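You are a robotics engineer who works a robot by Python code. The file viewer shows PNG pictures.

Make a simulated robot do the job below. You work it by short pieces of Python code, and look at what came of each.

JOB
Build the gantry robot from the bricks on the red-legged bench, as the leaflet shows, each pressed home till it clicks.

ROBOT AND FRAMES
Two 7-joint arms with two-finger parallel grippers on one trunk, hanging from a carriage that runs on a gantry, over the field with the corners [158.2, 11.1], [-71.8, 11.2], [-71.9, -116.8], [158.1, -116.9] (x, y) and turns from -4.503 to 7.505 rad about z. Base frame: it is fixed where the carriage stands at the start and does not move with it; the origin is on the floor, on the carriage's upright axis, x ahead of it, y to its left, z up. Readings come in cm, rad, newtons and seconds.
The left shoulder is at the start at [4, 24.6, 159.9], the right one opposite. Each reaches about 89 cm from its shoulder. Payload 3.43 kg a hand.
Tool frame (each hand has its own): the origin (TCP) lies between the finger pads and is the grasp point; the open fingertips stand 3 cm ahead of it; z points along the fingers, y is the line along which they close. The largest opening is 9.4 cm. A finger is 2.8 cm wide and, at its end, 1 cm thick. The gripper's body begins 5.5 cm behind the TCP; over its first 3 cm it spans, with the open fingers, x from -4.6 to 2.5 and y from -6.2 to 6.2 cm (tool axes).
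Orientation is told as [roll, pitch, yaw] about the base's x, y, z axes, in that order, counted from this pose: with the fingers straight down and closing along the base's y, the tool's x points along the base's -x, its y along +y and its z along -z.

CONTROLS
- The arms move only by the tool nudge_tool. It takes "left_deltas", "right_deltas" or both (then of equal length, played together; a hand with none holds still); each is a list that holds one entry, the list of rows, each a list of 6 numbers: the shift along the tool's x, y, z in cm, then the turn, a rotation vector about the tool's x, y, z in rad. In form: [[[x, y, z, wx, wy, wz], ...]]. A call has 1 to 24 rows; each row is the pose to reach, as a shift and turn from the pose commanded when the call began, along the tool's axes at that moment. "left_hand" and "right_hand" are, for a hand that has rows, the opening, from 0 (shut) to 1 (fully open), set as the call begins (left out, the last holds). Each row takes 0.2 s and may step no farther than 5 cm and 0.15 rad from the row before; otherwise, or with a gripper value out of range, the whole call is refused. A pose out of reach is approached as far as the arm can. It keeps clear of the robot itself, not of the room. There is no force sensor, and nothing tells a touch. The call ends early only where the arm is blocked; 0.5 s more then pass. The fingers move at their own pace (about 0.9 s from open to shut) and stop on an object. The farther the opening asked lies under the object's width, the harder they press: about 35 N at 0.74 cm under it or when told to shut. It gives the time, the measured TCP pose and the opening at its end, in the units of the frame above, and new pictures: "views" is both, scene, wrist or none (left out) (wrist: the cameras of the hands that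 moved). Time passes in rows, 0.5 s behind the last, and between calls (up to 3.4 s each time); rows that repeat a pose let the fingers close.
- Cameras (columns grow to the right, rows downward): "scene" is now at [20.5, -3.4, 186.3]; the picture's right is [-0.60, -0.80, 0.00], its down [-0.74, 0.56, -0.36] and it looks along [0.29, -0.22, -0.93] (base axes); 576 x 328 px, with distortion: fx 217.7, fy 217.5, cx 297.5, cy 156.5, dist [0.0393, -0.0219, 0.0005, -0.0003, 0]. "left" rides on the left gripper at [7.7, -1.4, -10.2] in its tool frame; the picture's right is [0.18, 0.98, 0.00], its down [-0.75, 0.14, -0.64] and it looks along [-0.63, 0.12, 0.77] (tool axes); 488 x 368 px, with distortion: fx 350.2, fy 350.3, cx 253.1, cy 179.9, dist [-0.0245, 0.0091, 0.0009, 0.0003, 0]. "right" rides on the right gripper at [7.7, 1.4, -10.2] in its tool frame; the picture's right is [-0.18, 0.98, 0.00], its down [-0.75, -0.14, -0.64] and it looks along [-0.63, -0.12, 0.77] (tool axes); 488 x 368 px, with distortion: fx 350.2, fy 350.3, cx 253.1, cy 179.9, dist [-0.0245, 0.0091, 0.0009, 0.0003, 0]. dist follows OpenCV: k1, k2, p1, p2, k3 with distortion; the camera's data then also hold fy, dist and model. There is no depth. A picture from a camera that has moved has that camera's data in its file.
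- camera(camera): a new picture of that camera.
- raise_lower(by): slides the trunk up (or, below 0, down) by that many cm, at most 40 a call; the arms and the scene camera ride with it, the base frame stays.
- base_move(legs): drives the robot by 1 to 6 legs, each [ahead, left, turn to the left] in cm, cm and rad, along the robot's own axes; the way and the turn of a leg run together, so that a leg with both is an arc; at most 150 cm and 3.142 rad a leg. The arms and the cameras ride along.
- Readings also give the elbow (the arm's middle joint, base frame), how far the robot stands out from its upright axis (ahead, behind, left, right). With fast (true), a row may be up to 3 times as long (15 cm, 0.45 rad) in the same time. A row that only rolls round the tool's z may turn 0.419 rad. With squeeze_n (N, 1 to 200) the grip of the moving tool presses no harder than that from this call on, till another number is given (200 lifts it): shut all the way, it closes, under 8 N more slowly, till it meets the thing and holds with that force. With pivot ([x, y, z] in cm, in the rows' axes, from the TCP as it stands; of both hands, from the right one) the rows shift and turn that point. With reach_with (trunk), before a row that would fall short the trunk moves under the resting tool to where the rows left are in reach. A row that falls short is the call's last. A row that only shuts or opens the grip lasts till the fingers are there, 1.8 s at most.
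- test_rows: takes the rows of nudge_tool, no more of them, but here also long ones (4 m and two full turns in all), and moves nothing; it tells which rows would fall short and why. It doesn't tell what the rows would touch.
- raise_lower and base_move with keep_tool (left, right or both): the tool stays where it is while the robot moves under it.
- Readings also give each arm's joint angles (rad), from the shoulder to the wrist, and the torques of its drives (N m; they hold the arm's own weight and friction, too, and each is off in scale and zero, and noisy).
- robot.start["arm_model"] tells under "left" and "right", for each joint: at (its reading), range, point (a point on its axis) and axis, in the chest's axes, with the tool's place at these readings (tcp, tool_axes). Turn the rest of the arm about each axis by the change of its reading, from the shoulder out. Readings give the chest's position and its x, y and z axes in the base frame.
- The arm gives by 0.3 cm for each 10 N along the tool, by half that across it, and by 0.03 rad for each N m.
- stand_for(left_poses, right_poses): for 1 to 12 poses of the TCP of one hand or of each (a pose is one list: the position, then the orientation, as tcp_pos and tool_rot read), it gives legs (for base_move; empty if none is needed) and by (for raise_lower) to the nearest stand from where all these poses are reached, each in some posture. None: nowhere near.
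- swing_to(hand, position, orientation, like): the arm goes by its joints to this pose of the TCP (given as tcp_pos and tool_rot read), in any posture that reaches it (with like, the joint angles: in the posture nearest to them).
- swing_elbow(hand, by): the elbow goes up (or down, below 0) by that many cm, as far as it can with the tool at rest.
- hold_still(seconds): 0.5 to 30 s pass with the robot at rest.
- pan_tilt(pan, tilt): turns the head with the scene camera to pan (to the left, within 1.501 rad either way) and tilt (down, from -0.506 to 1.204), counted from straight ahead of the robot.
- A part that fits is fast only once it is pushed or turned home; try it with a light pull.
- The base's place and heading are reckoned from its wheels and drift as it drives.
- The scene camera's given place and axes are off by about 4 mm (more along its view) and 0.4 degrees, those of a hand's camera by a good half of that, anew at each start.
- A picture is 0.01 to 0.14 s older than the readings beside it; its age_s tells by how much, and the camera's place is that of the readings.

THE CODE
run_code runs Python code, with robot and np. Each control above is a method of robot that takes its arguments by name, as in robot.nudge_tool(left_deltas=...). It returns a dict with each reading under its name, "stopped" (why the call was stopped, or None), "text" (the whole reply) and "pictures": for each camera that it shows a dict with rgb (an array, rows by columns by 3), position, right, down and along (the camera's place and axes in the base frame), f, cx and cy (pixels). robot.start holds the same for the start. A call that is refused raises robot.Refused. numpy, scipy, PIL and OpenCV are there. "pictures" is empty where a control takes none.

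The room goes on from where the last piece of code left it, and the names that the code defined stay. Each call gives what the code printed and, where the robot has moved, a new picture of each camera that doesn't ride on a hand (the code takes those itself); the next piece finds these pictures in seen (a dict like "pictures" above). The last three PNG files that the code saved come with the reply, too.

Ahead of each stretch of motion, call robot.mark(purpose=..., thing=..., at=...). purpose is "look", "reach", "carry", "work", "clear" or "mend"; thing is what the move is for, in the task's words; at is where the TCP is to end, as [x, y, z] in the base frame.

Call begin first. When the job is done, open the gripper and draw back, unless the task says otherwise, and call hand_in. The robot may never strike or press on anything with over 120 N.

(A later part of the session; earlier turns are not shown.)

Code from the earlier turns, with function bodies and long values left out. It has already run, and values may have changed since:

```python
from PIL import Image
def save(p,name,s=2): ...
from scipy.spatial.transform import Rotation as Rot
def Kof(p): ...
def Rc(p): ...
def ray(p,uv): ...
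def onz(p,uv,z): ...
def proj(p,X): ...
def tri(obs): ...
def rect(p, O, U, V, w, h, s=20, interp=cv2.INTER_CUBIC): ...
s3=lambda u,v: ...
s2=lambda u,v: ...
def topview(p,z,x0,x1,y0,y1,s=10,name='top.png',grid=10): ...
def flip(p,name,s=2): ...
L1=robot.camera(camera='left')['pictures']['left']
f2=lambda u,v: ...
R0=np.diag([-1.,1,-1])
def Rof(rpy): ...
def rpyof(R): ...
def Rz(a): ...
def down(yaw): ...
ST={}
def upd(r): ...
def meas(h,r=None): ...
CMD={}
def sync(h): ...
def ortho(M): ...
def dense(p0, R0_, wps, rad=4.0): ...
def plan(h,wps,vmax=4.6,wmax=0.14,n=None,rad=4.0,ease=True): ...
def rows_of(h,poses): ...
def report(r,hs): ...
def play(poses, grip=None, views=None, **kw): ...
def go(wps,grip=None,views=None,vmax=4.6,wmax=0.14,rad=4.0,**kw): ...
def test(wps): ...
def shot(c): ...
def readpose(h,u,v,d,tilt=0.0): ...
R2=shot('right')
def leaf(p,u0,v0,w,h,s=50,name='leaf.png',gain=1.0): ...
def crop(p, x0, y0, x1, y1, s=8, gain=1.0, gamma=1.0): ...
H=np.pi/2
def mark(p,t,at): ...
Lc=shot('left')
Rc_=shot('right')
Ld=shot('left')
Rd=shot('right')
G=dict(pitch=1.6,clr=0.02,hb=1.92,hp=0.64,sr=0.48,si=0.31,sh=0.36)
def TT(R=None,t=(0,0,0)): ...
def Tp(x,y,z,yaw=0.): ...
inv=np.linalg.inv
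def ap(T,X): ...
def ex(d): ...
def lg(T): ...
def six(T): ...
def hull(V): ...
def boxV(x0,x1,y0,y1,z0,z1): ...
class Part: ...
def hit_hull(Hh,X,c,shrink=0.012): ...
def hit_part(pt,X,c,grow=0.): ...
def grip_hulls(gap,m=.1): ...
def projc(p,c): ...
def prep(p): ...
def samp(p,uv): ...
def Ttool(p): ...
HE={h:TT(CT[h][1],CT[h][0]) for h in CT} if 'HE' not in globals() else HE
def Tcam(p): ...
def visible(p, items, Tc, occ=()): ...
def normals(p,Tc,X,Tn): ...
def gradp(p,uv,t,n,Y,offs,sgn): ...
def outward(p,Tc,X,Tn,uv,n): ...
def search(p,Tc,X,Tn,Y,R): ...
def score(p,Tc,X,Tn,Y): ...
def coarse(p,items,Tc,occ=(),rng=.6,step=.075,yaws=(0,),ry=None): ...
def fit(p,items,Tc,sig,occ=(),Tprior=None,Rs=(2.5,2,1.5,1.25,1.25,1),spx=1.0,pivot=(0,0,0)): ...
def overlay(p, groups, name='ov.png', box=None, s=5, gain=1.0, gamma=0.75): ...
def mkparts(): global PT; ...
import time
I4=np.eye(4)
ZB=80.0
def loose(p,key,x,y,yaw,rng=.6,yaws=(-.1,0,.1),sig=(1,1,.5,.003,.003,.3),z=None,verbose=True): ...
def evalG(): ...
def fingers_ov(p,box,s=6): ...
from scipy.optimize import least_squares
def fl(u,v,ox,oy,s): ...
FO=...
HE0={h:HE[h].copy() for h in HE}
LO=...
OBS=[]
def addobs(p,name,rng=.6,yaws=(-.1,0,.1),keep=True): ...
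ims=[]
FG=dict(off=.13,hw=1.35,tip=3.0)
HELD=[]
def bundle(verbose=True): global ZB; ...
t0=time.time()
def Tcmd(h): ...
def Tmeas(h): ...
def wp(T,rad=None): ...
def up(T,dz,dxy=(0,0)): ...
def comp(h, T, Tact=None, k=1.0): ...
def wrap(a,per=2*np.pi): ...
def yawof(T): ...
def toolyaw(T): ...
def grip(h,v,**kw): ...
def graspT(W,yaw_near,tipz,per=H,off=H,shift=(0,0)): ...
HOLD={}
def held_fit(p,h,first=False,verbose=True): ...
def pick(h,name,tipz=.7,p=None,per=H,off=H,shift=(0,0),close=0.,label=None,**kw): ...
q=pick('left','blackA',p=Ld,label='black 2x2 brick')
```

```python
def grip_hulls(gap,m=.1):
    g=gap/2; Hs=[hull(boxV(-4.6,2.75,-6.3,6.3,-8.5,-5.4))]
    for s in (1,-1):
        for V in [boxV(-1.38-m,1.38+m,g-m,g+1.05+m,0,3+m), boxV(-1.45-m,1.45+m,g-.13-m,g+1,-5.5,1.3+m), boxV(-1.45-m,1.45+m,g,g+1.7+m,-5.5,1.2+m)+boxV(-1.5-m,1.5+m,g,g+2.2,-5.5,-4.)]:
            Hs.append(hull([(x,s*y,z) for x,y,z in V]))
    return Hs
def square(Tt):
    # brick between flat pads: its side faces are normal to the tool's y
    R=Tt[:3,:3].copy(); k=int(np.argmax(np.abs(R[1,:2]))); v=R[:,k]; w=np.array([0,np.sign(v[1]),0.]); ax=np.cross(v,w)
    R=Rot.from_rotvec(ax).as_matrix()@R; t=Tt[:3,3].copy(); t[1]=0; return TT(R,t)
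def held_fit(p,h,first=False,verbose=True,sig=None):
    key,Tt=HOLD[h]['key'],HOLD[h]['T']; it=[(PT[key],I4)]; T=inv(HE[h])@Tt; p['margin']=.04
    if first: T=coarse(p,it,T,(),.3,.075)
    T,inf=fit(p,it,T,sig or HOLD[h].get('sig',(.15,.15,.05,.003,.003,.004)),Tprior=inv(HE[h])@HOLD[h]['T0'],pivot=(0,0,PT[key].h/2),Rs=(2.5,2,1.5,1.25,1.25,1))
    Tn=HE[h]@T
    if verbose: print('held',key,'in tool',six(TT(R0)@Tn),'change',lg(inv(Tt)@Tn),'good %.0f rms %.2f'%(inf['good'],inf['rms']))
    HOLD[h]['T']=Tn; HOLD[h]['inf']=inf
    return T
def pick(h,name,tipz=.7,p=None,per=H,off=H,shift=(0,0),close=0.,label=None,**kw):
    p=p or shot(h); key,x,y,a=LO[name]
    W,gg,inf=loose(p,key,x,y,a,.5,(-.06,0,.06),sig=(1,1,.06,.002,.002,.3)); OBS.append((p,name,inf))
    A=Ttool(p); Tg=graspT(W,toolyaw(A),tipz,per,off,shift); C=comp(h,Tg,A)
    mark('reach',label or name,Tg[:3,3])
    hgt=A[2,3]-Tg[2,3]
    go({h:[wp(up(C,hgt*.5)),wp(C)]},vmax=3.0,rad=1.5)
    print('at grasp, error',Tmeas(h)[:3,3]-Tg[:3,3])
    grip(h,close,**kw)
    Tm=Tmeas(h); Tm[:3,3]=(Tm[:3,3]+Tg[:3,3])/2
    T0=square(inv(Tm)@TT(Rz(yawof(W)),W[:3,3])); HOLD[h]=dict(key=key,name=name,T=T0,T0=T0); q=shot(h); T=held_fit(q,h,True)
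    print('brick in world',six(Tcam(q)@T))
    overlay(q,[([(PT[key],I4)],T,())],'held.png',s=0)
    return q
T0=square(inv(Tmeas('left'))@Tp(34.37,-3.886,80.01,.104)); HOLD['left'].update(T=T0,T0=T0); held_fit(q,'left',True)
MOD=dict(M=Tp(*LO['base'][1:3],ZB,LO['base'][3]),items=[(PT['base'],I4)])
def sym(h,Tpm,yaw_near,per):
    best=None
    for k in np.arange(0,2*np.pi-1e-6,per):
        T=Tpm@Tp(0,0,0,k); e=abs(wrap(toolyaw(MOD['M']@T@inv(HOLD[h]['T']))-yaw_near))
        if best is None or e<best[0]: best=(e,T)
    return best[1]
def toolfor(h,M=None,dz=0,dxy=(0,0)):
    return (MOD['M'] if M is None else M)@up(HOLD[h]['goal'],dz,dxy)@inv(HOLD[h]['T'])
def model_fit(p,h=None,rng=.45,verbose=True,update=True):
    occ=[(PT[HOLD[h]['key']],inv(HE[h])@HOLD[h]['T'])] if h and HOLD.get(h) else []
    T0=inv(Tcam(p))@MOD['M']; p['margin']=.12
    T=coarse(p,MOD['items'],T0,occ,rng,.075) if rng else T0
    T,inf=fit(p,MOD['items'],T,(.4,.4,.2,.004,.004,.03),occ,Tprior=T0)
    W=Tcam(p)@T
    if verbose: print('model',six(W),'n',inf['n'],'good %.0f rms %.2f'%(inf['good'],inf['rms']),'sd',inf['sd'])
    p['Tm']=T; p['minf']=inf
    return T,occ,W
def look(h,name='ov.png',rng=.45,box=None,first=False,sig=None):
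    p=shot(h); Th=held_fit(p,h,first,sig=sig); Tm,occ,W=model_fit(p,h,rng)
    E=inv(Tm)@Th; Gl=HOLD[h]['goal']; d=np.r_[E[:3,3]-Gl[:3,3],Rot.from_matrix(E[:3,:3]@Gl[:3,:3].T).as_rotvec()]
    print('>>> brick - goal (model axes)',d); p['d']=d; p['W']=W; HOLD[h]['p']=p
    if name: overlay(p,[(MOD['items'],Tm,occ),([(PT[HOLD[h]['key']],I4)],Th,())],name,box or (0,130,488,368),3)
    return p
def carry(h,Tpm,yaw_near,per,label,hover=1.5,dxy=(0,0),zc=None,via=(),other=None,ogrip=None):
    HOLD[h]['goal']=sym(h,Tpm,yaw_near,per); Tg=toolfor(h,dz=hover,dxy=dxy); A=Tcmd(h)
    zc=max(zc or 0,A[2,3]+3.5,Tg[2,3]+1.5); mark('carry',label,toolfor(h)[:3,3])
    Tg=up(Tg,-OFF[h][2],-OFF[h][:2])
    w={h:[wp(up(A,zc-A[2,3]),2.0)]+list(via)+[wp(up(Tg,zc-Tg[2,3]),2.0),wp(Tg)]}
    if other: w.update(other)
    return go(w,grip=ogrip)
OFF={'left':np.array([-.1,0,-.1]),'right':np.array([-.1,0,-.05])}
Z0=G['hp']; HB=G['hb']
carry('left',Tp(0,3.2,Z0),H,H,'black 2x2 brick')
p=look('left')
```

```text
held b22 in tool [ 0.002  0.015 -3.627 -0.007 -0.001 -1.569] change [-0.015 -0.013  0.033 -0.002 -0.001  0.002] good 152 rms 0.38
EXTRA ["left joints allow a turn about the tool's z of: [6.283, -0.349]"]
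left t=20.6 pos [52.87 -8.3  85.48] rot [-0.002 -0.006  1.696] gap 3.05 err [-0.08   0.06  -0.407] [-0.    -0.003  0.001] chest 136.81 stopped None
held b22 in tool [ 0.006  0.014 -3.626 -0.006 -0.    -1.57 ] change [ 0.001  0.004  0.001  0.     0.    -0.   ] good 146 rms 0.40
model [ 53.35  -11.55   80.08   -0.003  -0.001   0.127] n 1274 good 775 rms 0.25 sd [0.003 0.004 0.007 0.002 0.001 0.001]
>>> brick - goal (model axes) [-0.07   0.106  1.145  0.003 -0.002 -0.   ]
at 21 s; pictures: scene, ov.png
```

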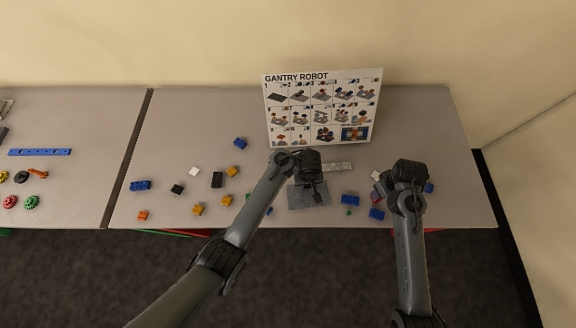

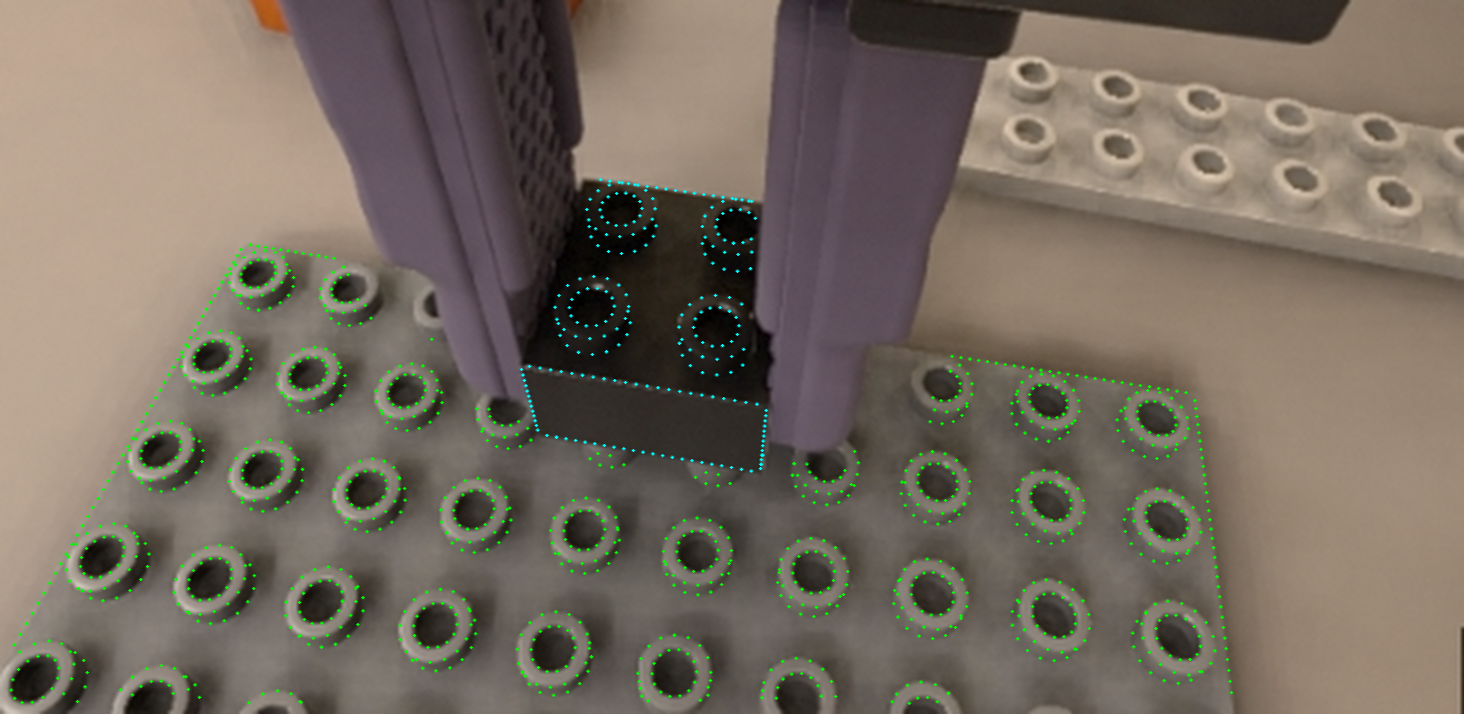

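```python
_look=look
def look(h,*a,**k):
    p=_look(h,*a,**k); p['cmd']=Tcmd(h); p['Th']=HOLD[h]['T'].copy(); return p
p['cmd']=Tcmd('left'); p['Th']=HOLD['left']['T'].copy()
def aim(h,dz,dxy=(0,0),p=None,krot=1.0):
    p=p or HOLD[h]['p']; Tmt=inv(p['Tm'])@inv(HE[h]); Ecur=Tmt@p['Th']; Gl=up(HOLD[h]['goal'],dz,dxy)
    rv=Rot.from_matrix(Gl[:3,:3]@Ecur[:3,:3].T).as_rotvec()*krot
    des=TT(Rot.from_rotvec(rv).as_matrix()@Ecur[:3,:3],Gl[:3,3])@inv(p['Th'])
    return p['cmd']@inv(Tmt)@des
def torq(h): return np.array(ST['r'][h+'_joint torques'])
play({'left':[wp(aim('left',.75)),wp(aim('left',.55))]})
p=look('left'); print(torq('left'))
```

```text
EXTRA ["left joints allow a turn about the tool's z of: [6.283, -0.524]"]
left t=21.4 pos [52.9  -8.38 84.95] rot [-0.001 -0.007  1.696] gap 3.05 err [-0.138  0.067 -0.342] [ 0.004 -0.003  0.001] chest 136.81 stopped None
held b22 in tool [ 0.006  0.013 -3.627 -0.007 -0.001 -1.569] change [ 0.     0.    -0.002 -0.    -0.     0.   ] good 146 rms 0.40
model [ 53.226 -11.474  80.055  -0.002  -0.001   0.126] n 1291 good 792 rms 0.25 sd [0.003 0.004 0.007 0.002 0.001 0.001]
>>> brick - goal (model axes) [ 0.059 -0.061  0.635  0.003 -0.001  0.   ]
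[19.65 -6.71  0.67 10.46 -0.01  0.02 -0.09]
at 21 s; pictures: scene, ov.png
```

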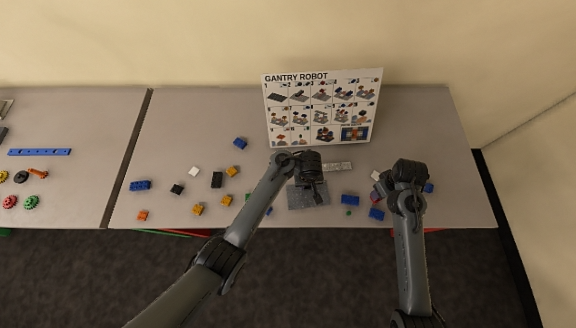

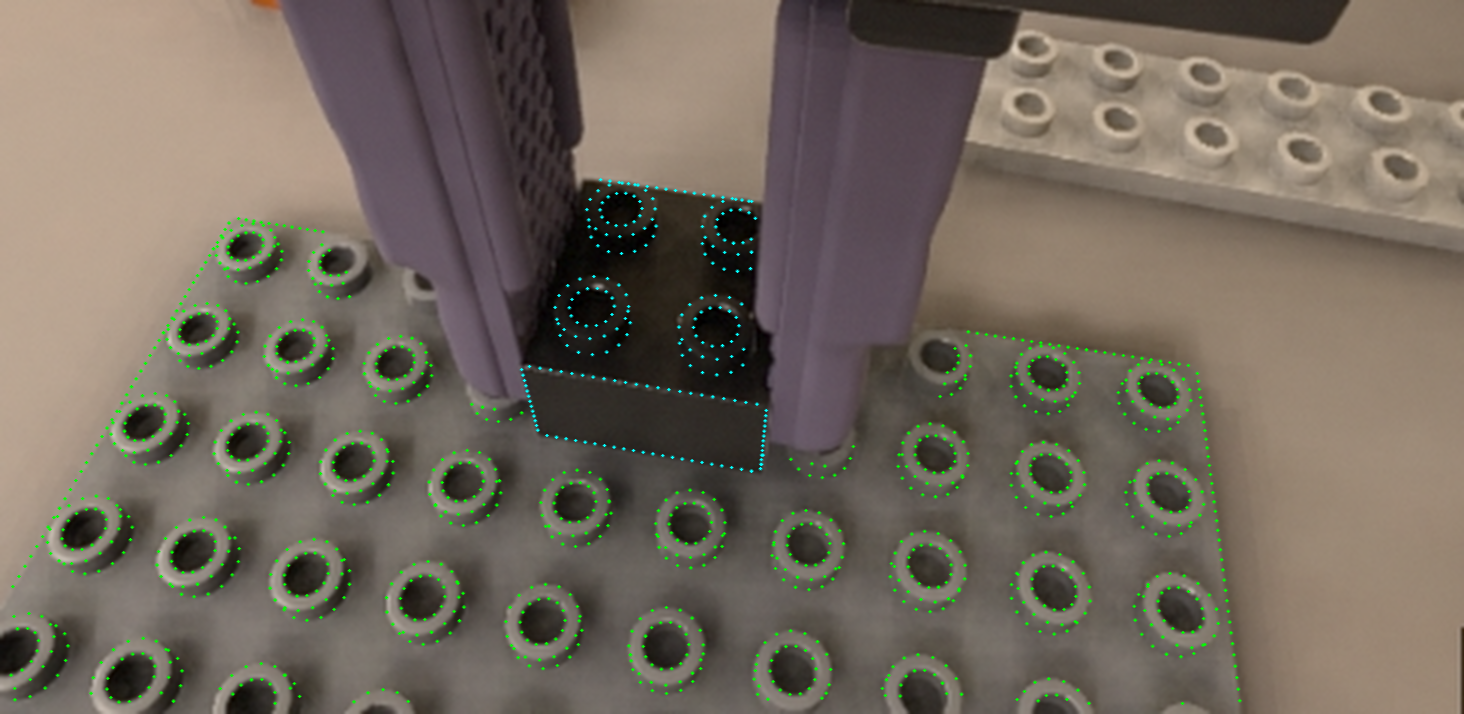

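```python
mark('work','black 2x2 brick',toolfor('left')[:3,3])
p0=p
play({'left':[wp(aim('left',z)) for z in (.42,.2,-.05,-.3)]})
p=look('left',rng=.3); print(torq('left'))
```

```text
EXTRA ["left joints allow a turn about the tool's z of: [6.283, -0.873]"]
left t=22.5 pos [52.89 -8.26 84.62] rot [-0.003  0.003  1.695] gap 3.05 err [-0.082  0.129  0.263] [-0.003 -0.007 -0.   ] chest 136.84 stopped None
held b22 in tool [ 0.003  0.013 -3.623 -0.006 -0.    -1.569] change [ 0.    -0.003  0.005  0.     0.    -0.   ] good 145 rms 0.40
model [ 53.32  -11.504  80.175  -0.004  -0.002   0.126] n 1272 good 782 rms 0.25 sd [0.003 0.004 0.007 0.002 0.001 0.001]
>>> brick - goal (model axes) [-0.02   0.061  0.196 -0.005 -0.001 -0.   ]
[15.68 -4.09  0.43  6.61  0.17  0.04 -0.12]
at 22 s; pictures: scene, ov.png
```

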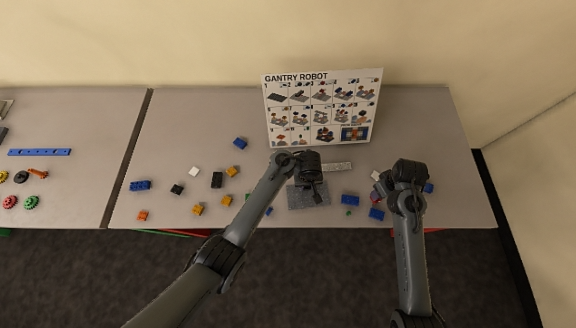

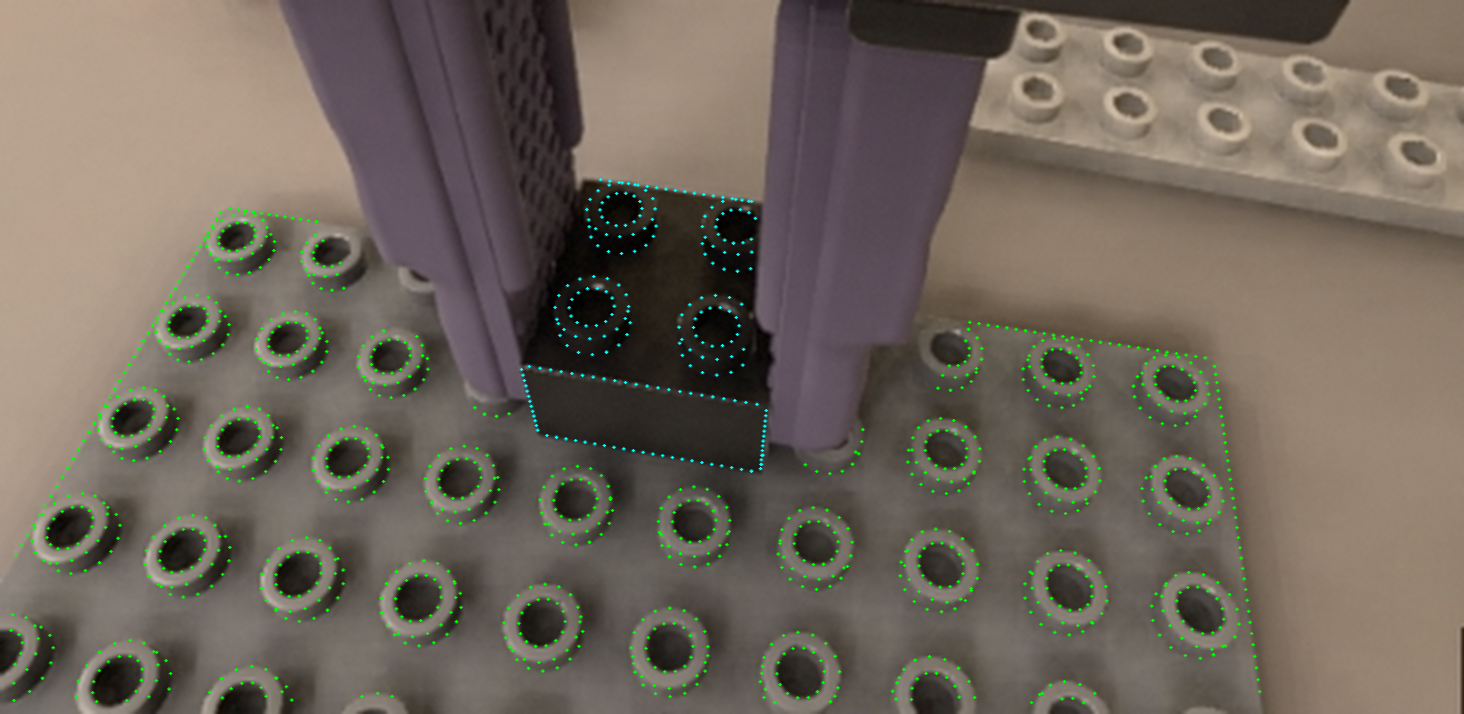

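```python
play({'left':[wp(aim('left',z,p=p0)) for z in (-.55,-.8)]})
p=look('left',rng=.3); print(torq('left'))
```

```text
EXTRA ["left joints allow a turn about the tool's z of: [6.283, -1.047]"]
left t=23.1 pos [52.92 -8.27 84.26] rot [ 0.001 -0.002  1.695] gap 3.05 err [-0.051  0.122  0.403] [ 0.001 -0.002 -0.   ] chest 136.83 stopped None
held b22 in tool [ 0.001  0.012 -3.621 -0.007 -0.    -1.57 ] change [ 0.    -0.002  0.002 -0.     0.    -0.   ] good 147 rms 0.39
model [ 53.328 -11.496  80.074  -0.001  -0.001   0.125] n 1272 good 787 rms 0.24 sd [0.003 0.004 0.006 0.002 0.001 0.001]
>>> brick - goal (model axes) [-0.018  0.06  -0.07  -0.003  0.001  0.   ]
[14.11 -2.68  0.3   4.96  0.45  0.33 -0.01]
at 23 s; pictures: scene, ov.png
```

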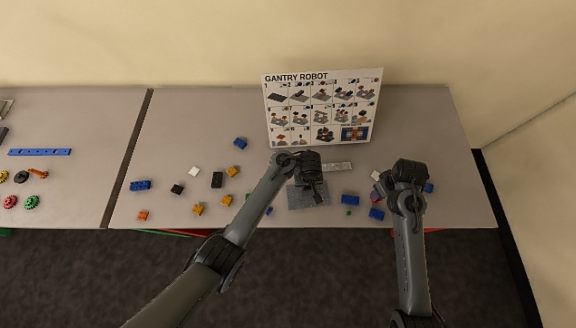

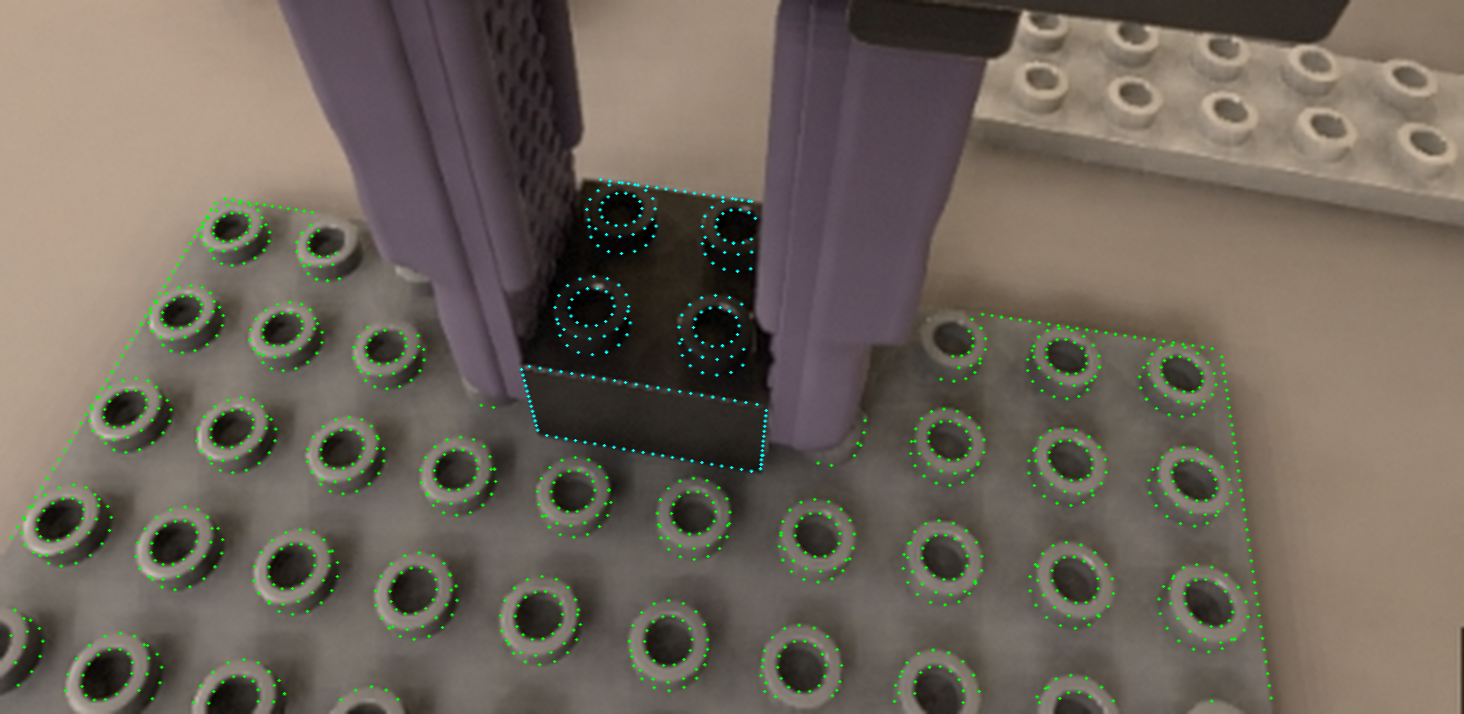

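```python
pseat=p
play({'left':[wp(aim('left',z,p=p0)) for z in (-.2,.25)]})
p=look('left',rng=.3); print(torq('left'))
```

```text
EXTRA ["left joints allow a turn about the tool's z of: [6.283, -0.698]"]
left t=23.8 pos [52.64 -8.38 84.67] rot [-0.001  0.     1.695] gap 3.05 err [-0.333  0.006 -0.237] [-0.001 -0.004 -0.   ] chest 136.8 stopped None
held b22 in tool [ 0.003  0.013 -3.624 -0.007 -0.    -1.57 ] change [-0.001  0.002 -0.003  0.    -0.     0.   ] good 147 rms 0.39
model [ 52.917 -11.503  80.134   0.      0.003   0.128] n 1285 good 222 rms 0.61 sd [0.006 0.008 0.015 0.003 0.002 0.001]
>>> brick - goal (model axes) [ 0.113 -0.063  0.271 -0.007 -0.005 -0.003]
[19.71 -7.03  0.46 10.24  0.09  0.04  0.01]
at 24 s; pictures: scene, ov.png
```

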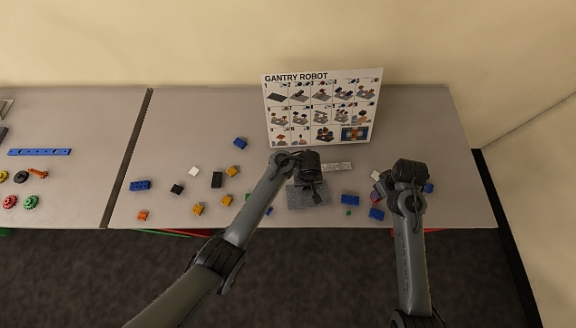

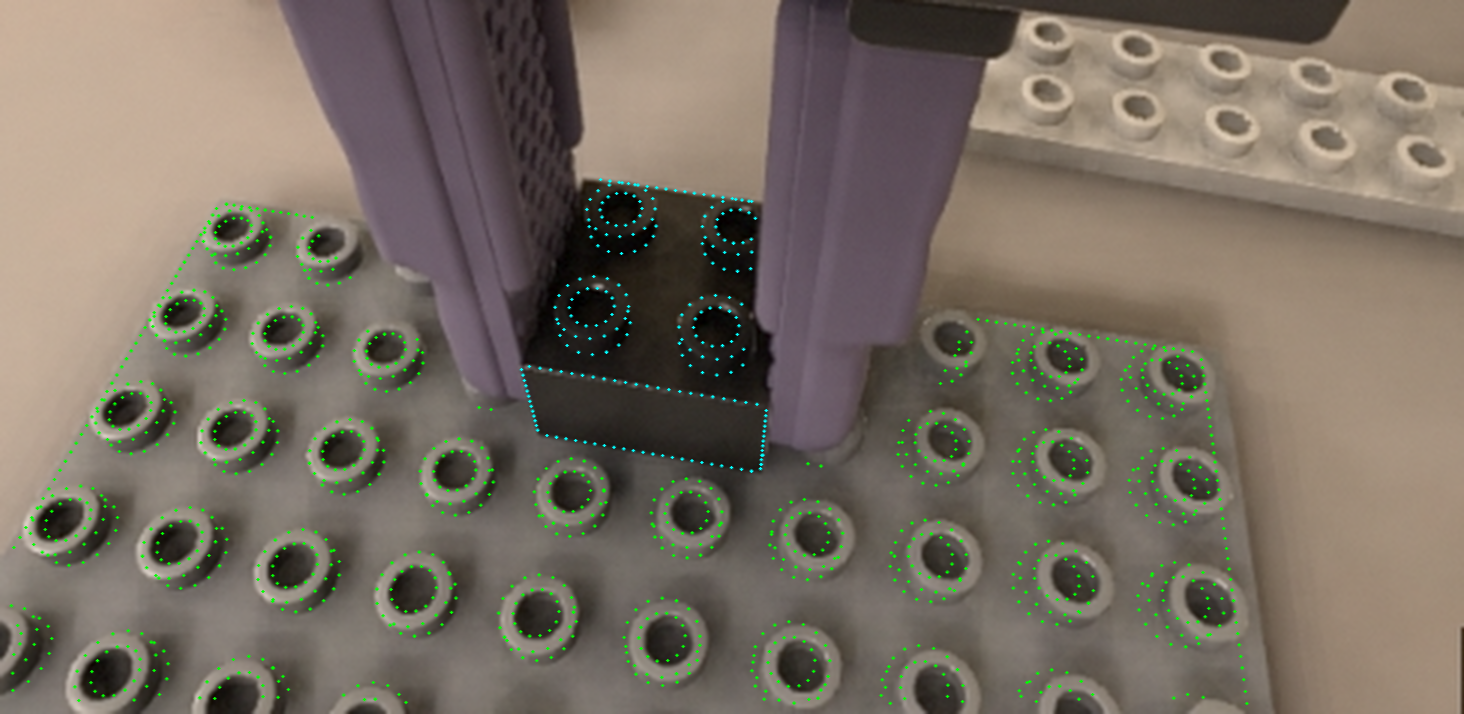

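```python
def play(poses,grip=None,views=None,**kw):
    n=max(len(v) for v in poses.values())
    poses={h:v+[v[-1]]*(n-len(v)) for h,v in poses.items()}
    k=0
    while k<n:
        m=min(24,n-k); a=dict(kw)
        for h,v in poses.items():
            a[h+'_deltas']=[rows_of(h,v[k:k+m])]
            if grip and h in grip and k==0: a[h+'_hand']=float(grip[h])
        r=upd(robot.nudge_tool(**a))
        for h,v in poses.items(): CMD[h]=tuple(v[k+m-1][:2])
        k+=m
        extra=[l for l in r['text'].split('\n') if not any(l.startswith(x) for x in ['time','left_','right_','trunk travel','robot x','stands out','chest','head pan','left joints allow','right joints allow'])]
        if extra or r['stopped']:
            print('EXTRA',extra,'STOPPED',r['stopped']); report(r,poses.keys()); raise RuntimeError('move did not end as planned')
    report(r,poses.keys())
    return r
def hoverT(name,yaw_near,hgt=4.5,tipz=.7,per=H,off=H,shift=(0,0)):
    k,x,y,a=LO[name]; return up(graspT(Tp(x,y,ZB,a),yaw_near,tipz,per,off,shift),hgt)
def toward(h,T,zc,rad=3.0):
    A=Tcmd(h); T=up(T,-OFF[h][2],-OFF[h][:2]); w=[]
    if zc>A[2,3]+.3: w.append(wp(up(A,zc-A[2,3]),rad))
    if zc>T[2,3]+.3: w.append(wp(up(T,zc-T[2,3]),rad))
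    return w+[wp(T)]
def release(h,opening,label):
    mark('clear',label,CMD[h][0]); grip(h,opening/9.4)
    MOD['items'].append((PT[HOLD[h]['key']],HOLD[h]['goal'])); HOLD[h]=None
    q=shot(h); T,occ,W=model_fit(q,None,.45); MOD['M']=Tp(W[0,3],W[1,3],ZB+.04,yawof(W))
    it=MOD['items']; T2,inf=fit(q,it[-1:],T,(.15,.15,.15,.003,.003,.01),[(a,T@b) for a,b in it[:-1]],pivot=it[-1][1][:3,3]); Pv=TT(None,it[-1][1][:3,3])
    print('placed part, free fit offset',lg(inv(T@Pv)@T2@Pv),'good %.0f rms %.2f'%(inf['good'],inf['rms']))
    overlay(q,[(it,T,())],'rel.png',(0,130,488,368),3); return q
play({'left':[wp(aim('left',-.2,p=p0))]})
q=release('left',4.8,'black 2x2 brick')
Th=hoverT('black4',H,per=np.pi); mark('reach','black 2x4 brick',up(Th,-4.5)[:3,3])
go({'left':toward('left',Th,88.5)})
ph=shot('left'); gg=addobs(ph,'black4',keep=False); overlay(ph,[gg],'a.png',(0,100,488,368),3)
```

```text
left t=24.4 pos [52.72 -8.31 84.3 ] rot [-0.001  0.     1.695] gap 3.05 err [-0.252  0.079 -0.157] [-0.001 -0.004 -0.   ] chest 136.81 stopped None
left t=25.2 pos [52.71 -8.32 84.3 ] rot [-0.001 -0.002  1.695] gap 4.84 err [-0.262  0.069 -0.157] [ 0.001 -0.004 -0.   ] chest 136.81 stopped None
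model [ 53.132 -11.564  80.09   -0.001  -0.002   0.125] n 1541 good 925 rms 0.32 sd [0.002 0.004 0.006 0.002 0.001 0.001]
placed part, free fit offset [-0.007  0.048 -0.055 -0.001  0.     0.001] good 192 rms 0.36
left t=29.6 pos [17.65 -5.7  88.04] rot [-0.004  0.001  1.551] gap 4.84 err [-0.241 -0.067 -0.28 ] [-0.001 -0.004 -0.004] chest 136.78 stopped None
black4 left b24 [17.771 -5.857 80.011 -0.001  0.001 -0.012] n 552 good 385 rms 0.29 sd [0.006 0.014 0.027]
at 30 s; pictures: scene, rel.png, a.png
```

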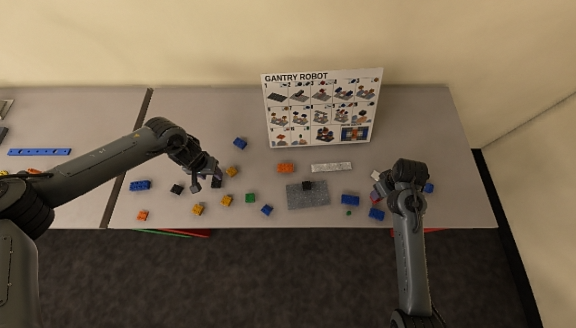

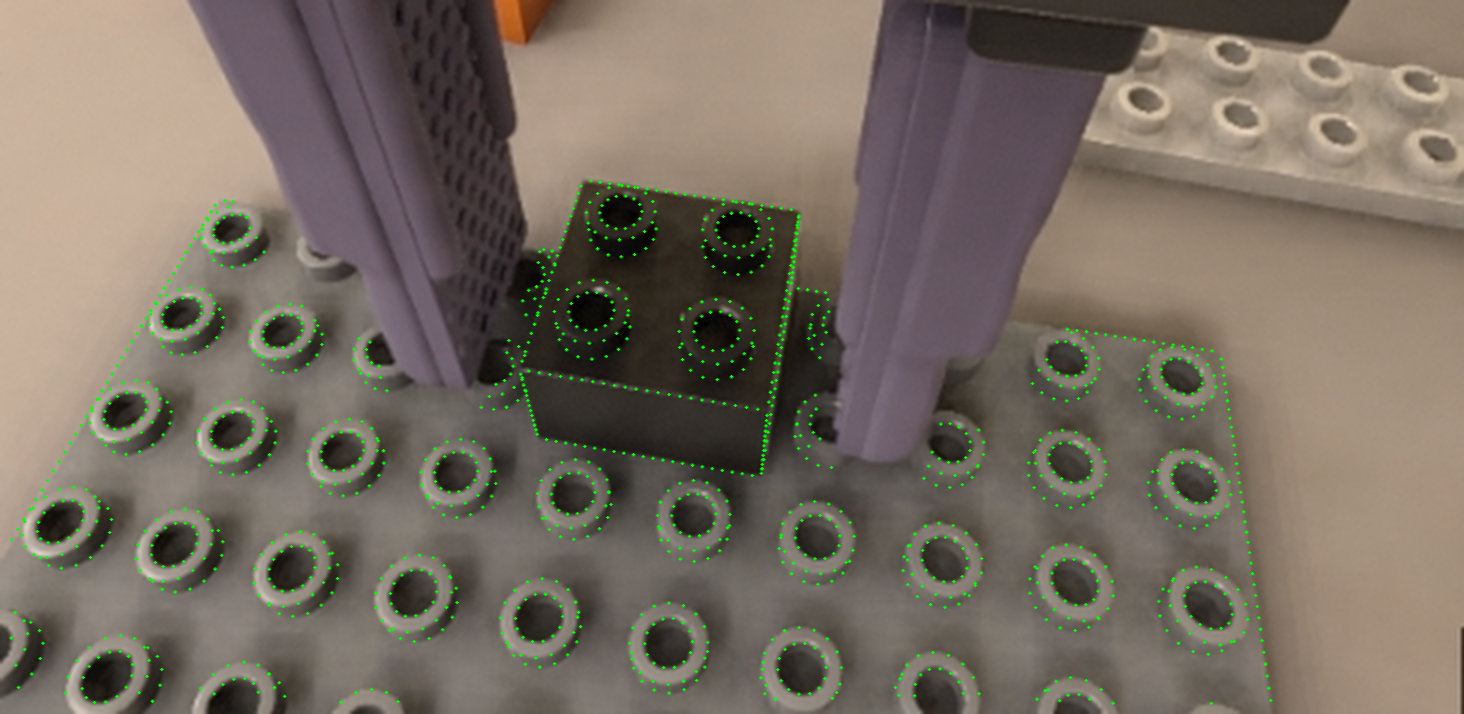

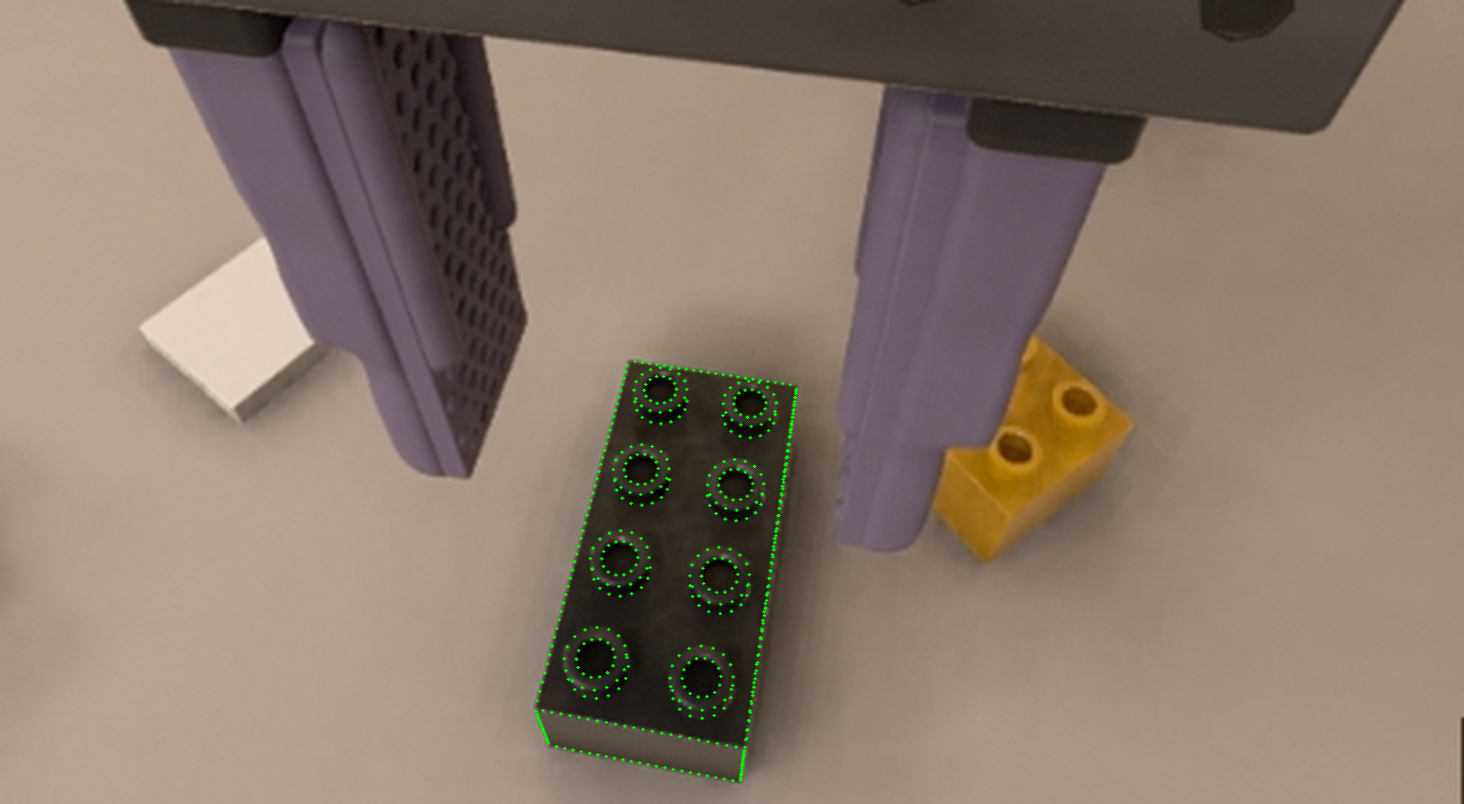

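```python
print(ST['r']['text'])
def remake():
    old={id(v):k for k,v in PT.items()}; mkparts(); MOD['items']=[(PT[old[id(a)]],b) for a,b in MOD['items']]
def partoff(q,T,k=-1):
    it=MOD['items']; k=k%len(it); rest=it[:k]+it[k+1:]
    T1,_=fit(q,rest,T,(.4,.4,.2,.004,.004,.03),[(it[k][0],T@it[k][1])],Rs=(1.5,1.25,1))
    T2,inf=fit(q,[it[k]],T1,(.3,.3,.3,.002,.002,.01),[(a,T1@b) for a,b in rest],pivot=it[k][1][:3,3],Rs=(1.5,1.25,1)); Pv=TT(None,it[k][1][:3,3])
    return lg(inv(T1@Pv)@T2@Pv),inf['rms'],_['rms']
G0=dict(G)
for k,vs in [('clr',[.025,.035,.045,.055]),('sh',[.34,.36,.385,.41]),('si',[.275,.285,.295])]:
    for v in vs:
        G.update(G0); G[k]=v; remake(); a=partoff(q,q['Tm']); T2,inf=fit(ph,gg[0][:0]+[(PT['b24'],I4)],gg[1],(1,1,.5,.003,.003,.3),Rs=(1.5,1.25,1))
        print(k,v,a[0][:3],'%.3f %.3f'%a[1:],'| 2x4 z %.3f rms %.3f'%((Tcam(ph)@T2)[2,3],inf['rms']))
G.update(G0); remake()
```

```text
time: 29.6
left_tcp_pos: [17.65, -5.7, 88.04]
left_tool_rot: [-0.004, 0.001, 1.551]
left_finger_gap: 4.84
left_joint angles: [1.22, 0.798, -1.74, 1.422, -1.115, -0.175, 2.154]
left_joint torques: [23.14, 3.38, 7.02, 2.21, -0.02, -0.04, -0.02]
left_elbow: [2.86, -26.08, 127.5]
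right_tcp_pos: [78.44, -12.63, 89.51]
right_tool_rot: [0.006, -0.001, 1.955]
right_finger_gap: 4.84
right_joint angles: [-0.037, 0.03, 0.066, 1.847, 0.15, -1.813, -0.592]
right_joint torques: [10.31, 2.34, -0.02, 8.43, 0.05, 0.06, -0.01]
right_elbow: [75.3, -48.45, 102.68]
left joints allow a turn about the tool's z of: [5.411, -0.873]
trunk travel left (down, up): [-52.2, 25.9]
robot x, y, heading: [49.68, -54.25, 1.572]
stands out: [55.3, 9.4, 54.2, 34.5]
chest position: [49.65, -54.15, 136.78]
chest axes: [[-0.0026, 1.0, 0.0], [-1.0, -0.0026, -0.0001], [-0.0001, 0.0, 1.0]]
head pan, tilt: [-0.002, 1.152]
clr 0.025 [-0.016  0.091 -0.113] 0.381 0.278 | 2x4 z 79.950 rms 0.332
clr 0.035 [-0.006  0.055 -0.061] 0.359 0.261 | 2x4 z 80.013 rms 0.294
clr 0.045 [ 0.003  0.021 -0.012] 0.358 0.243 | 2x4 z 80.070 rms 0.264
clr 0.055 [ 0.012 -0.011  0.036] 0.377 0.239 | 2x4 z 80.124 rms 0.271
sh 0.34 [-0.003  0.035 -0.038] 0.449 0.305 | 2x4 z 80.032 rms 0.322
sh 0.36 [-0.005  0.046 -0.052] 0.386 0.303 | 2x4 z 80.022 rms 0.301
sh 0.385 [-0.006  0.055 -0.061] 0.359 0.261 | 2x4 z 80.013 rms 0.294
sh 0.41 [-0.005  0.048 -0.048] 0.381 0.227 | 2x4 z 80.005 rms 0.289
si 0.275 [-0.005  0.057 -0.064] 0.401 0.334 | 2x4 z 80.007 rms 0.325
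si 0.285 [-0.006  0.055 -0.061] 0.359 0.261 | 2x4 z 80.013 rms 0.294
si 0.295 [-0.007  0.06  -0.062] 0.359 0.294 | 2x4 z 80.009 rms 0.292
at 30 s; pictures: none, as the robot has not moved
```

```python
G.update(clr=.049,sh=.40,si=.287); remake()
import io,contextlib
old=[(p_,n) for p_,n,i in OBS]; OBS.clear(); seen_=set()
with contextlib.redirect_stdout(io.StringIO()):
    for p_,n in old+[(p0,'base'),(ph,'black4')]:
        if (id(p_),n) in seen_: continue
        seen_.add((id(p_),n)); addobs(p_,n,.3,(0,))
bundle()
def go(wps,grip=None,vmax=4.6,wmax=0.14,rad=4.0,check=True,**kw):
    n=max(len(plan(h,w,vmax,wmax,rad=rad)) for h,w in wps.items())
    ps={h:plan(h,w,vmax,wmax,n,rad=rad) for h,w in wps.items()}
    if check:
        a={h+'_deltas':[rows_of(h,v if len(v)<=24 else [v[int(i)] for i in np.linspace(0,len(v)-1,24)])] for h,v in ps.items()}
        t=robot.test_rows(**a)
        if 'every row is in reach' not in t['text']: raise RuntimeError('not moved: '+t['text'])
    return play(ps,grip,**kw)
MOD['M'][2,3]=ZB
OFF['left']=np.array([-.18,0,-.25])
q=pick('left','black4',p=ph,per=np.pi,label='black 2x4 brick')
```

```text
left [-0.101 -0.522  0.209  0.003  0.002 -0.   ] [0.059 0.031 0.096 0.002 0.002 0.001]
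right [-0.193  0.086  0.059  0.    -0.002 -0.   ] [0.063 0.041 0.097 0.003 0.002 0.002]
zb 80.06578718977057 0.097659946898859 finger [0.127 1.365 2.993]
[[ 0.142 -0.048 -0.005  0.     0.002  0.001]
 [-0.028  0.002  0.055  0.    -0.    -0.001]
 [ 0.011  0.034 -0.012  0.    -0.    -0.001]
 [ 0.     0.     0.031 -0.     0.     0.   ]
 [-0.059  0.059  0.048 -0.     0.    -0.   ]
 [-0.014 -0.005 -0.105  0.    -0.     0.   ]
 [ 0.051  0.009 -0.018 -0.001 -0.     0.   ]
 [-0.133 -0.066  0.005  0.    -0.001  0.   ]]
[-0.077  0.545  0.205  0.109  0.239 -0.363 -0.264  0.006 -0.361  0.66   0.314 -0.494  0.162 -0.039 -0.273  0.316 -0.363  0.862 -0.008  0.167 -0.142 -0.193
  0.219 -1.613]
left b24 [17.783 -5.896 80.082 -0.001  0.    -0.01 ] n 552 good 383 rms 0.27 sd [0.005 0.012 0.024]
left t=30.4 pos [17.86 -5.83 83.81] rot [0.003 0.    1.56 ] gap 4.84 err [-0.165 -0.001 -0.252] [-0.001 -0.001 -0.005] chest 136.78 stopped None
at grasp, error [0.077 0.066 0.028]
left t=31.5 pos [17.82 -5.83 83.83] rot [0.003 0.    1.56 ] gap 3.06 err [-0.205 -0.001 -0.232] [-0.001 -0.001 -0.005] chest 136.77 stopped None
held b24 in tool [ 0.084 -0.006 -3.683 -0.002 -0.    -1.569] change [ 0.006  0.117  0.041 -0.002 -0.     0.002] good 268 rms 0.36
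brick in world [17.816 -5.746 80.147 -0.002  0.003 -0.009]
at 32 s; pictures: scene, held.png
```

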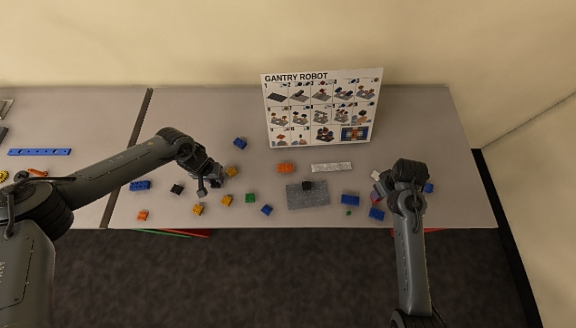

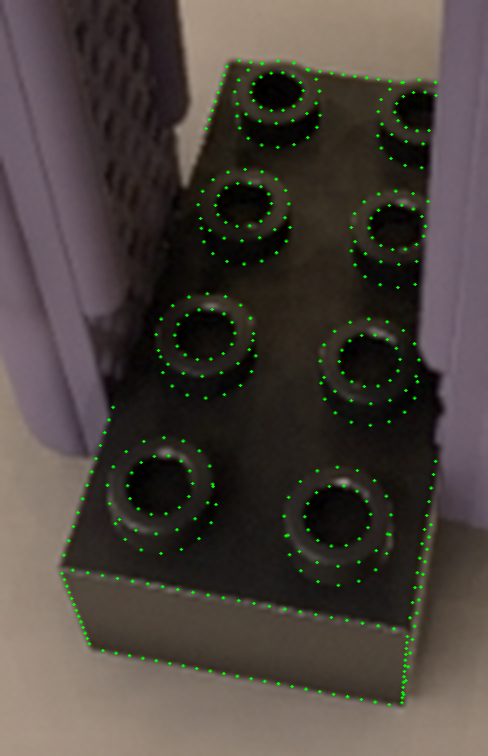

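```python
carry('left',Tp(0,-1.6,Z0),H,np.pi,'black 2x4 brick',hover=1.3,dxy=(0,-.5),zc=88.2)
p=look('left',rng=.6); print(ST['r']['left_joint angles'],torq('left'))
```

```text
left t=34.2 pos [ 53.27 -13.49  85.7 ] rot [0.003 0.003 1.689] gap 3.06 err [-0.311  0.247 -0.239] [-0.005  0.002 -0.005] chest 136.82 stopped None
held b24 in tool [ 0.079 -0.009 -3.671 -0.001 -0.001 -1.569] change [ 0.003 -0.004  0.012  0.001 -0.     0.   ] good 253 rms 0.39
model [ 53.126 -11.48   80.077  -0.004  -0.001   0.128] n 1280 good 689 rms 0.33 sd [0.003 0.005 0.007 0.002 0.001 0.001]
>>> brick - goal (model axes) [-0.113 -0.352  1.303  0.001  0.003 -0.008]
[1.082, 0.03, -1.693, 1.244, -1.278, -0.417, 2.869] [23.19 -3.02  7.12  4.41  0.03 -0.03  0.  ]
at 34 s; pictures: scene, ov.png
```

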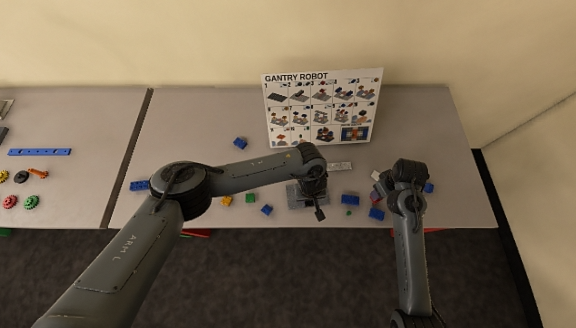

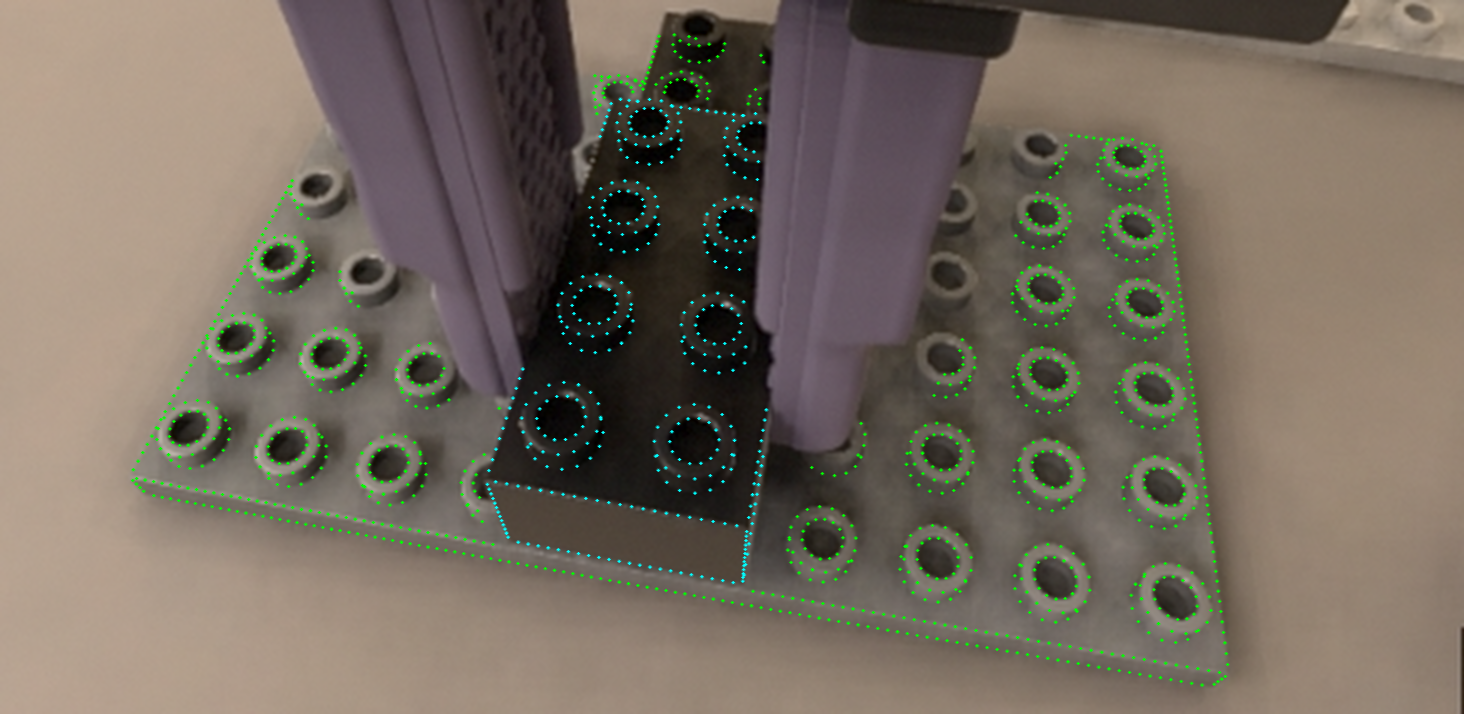

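```python
play({'left':[wp(aim('left',.9,(0,-.06))),wp(aim('left',.6,(0,-.02)))]})
p=look('left',rng=.3); print(ST['r']['left_joint angles'],torq('left'))
```

```text
left t=34.9 pos [ 53.36 -13.43  84.98] rot [0.002 0.002 1.697] gap 3.06 err [-0.279 -0.038 -0.256] [-0.004  0.005 -0.005] chest 136.81 stopped None
held b24 in tool [ 0.085 -0.008 -3.675 -0.    -0.    -1.569] change [-0.001  0.005 -0.004  0.001  0.    -0.001] good 271 rms 0.35
model [ 53.055 -11.573  79.969  -0.003  -0.001   0.128] n 1304 good 720 rms 0.34 sd [0.003 0.005 0.006 0.002 0.001 0.001]
>>> brick - goal (model axes) [ 0.067 -0.207  0.691  0.001  0.002 -0.001]
[1.073, 0.021, -1.696, 1.216, -1.264, -0.417, 2.857] [22.39 -2.52  6.97  4.33  0.1  -0.04 -0.03]
at 35 s; pictures: scene, ov.png
```

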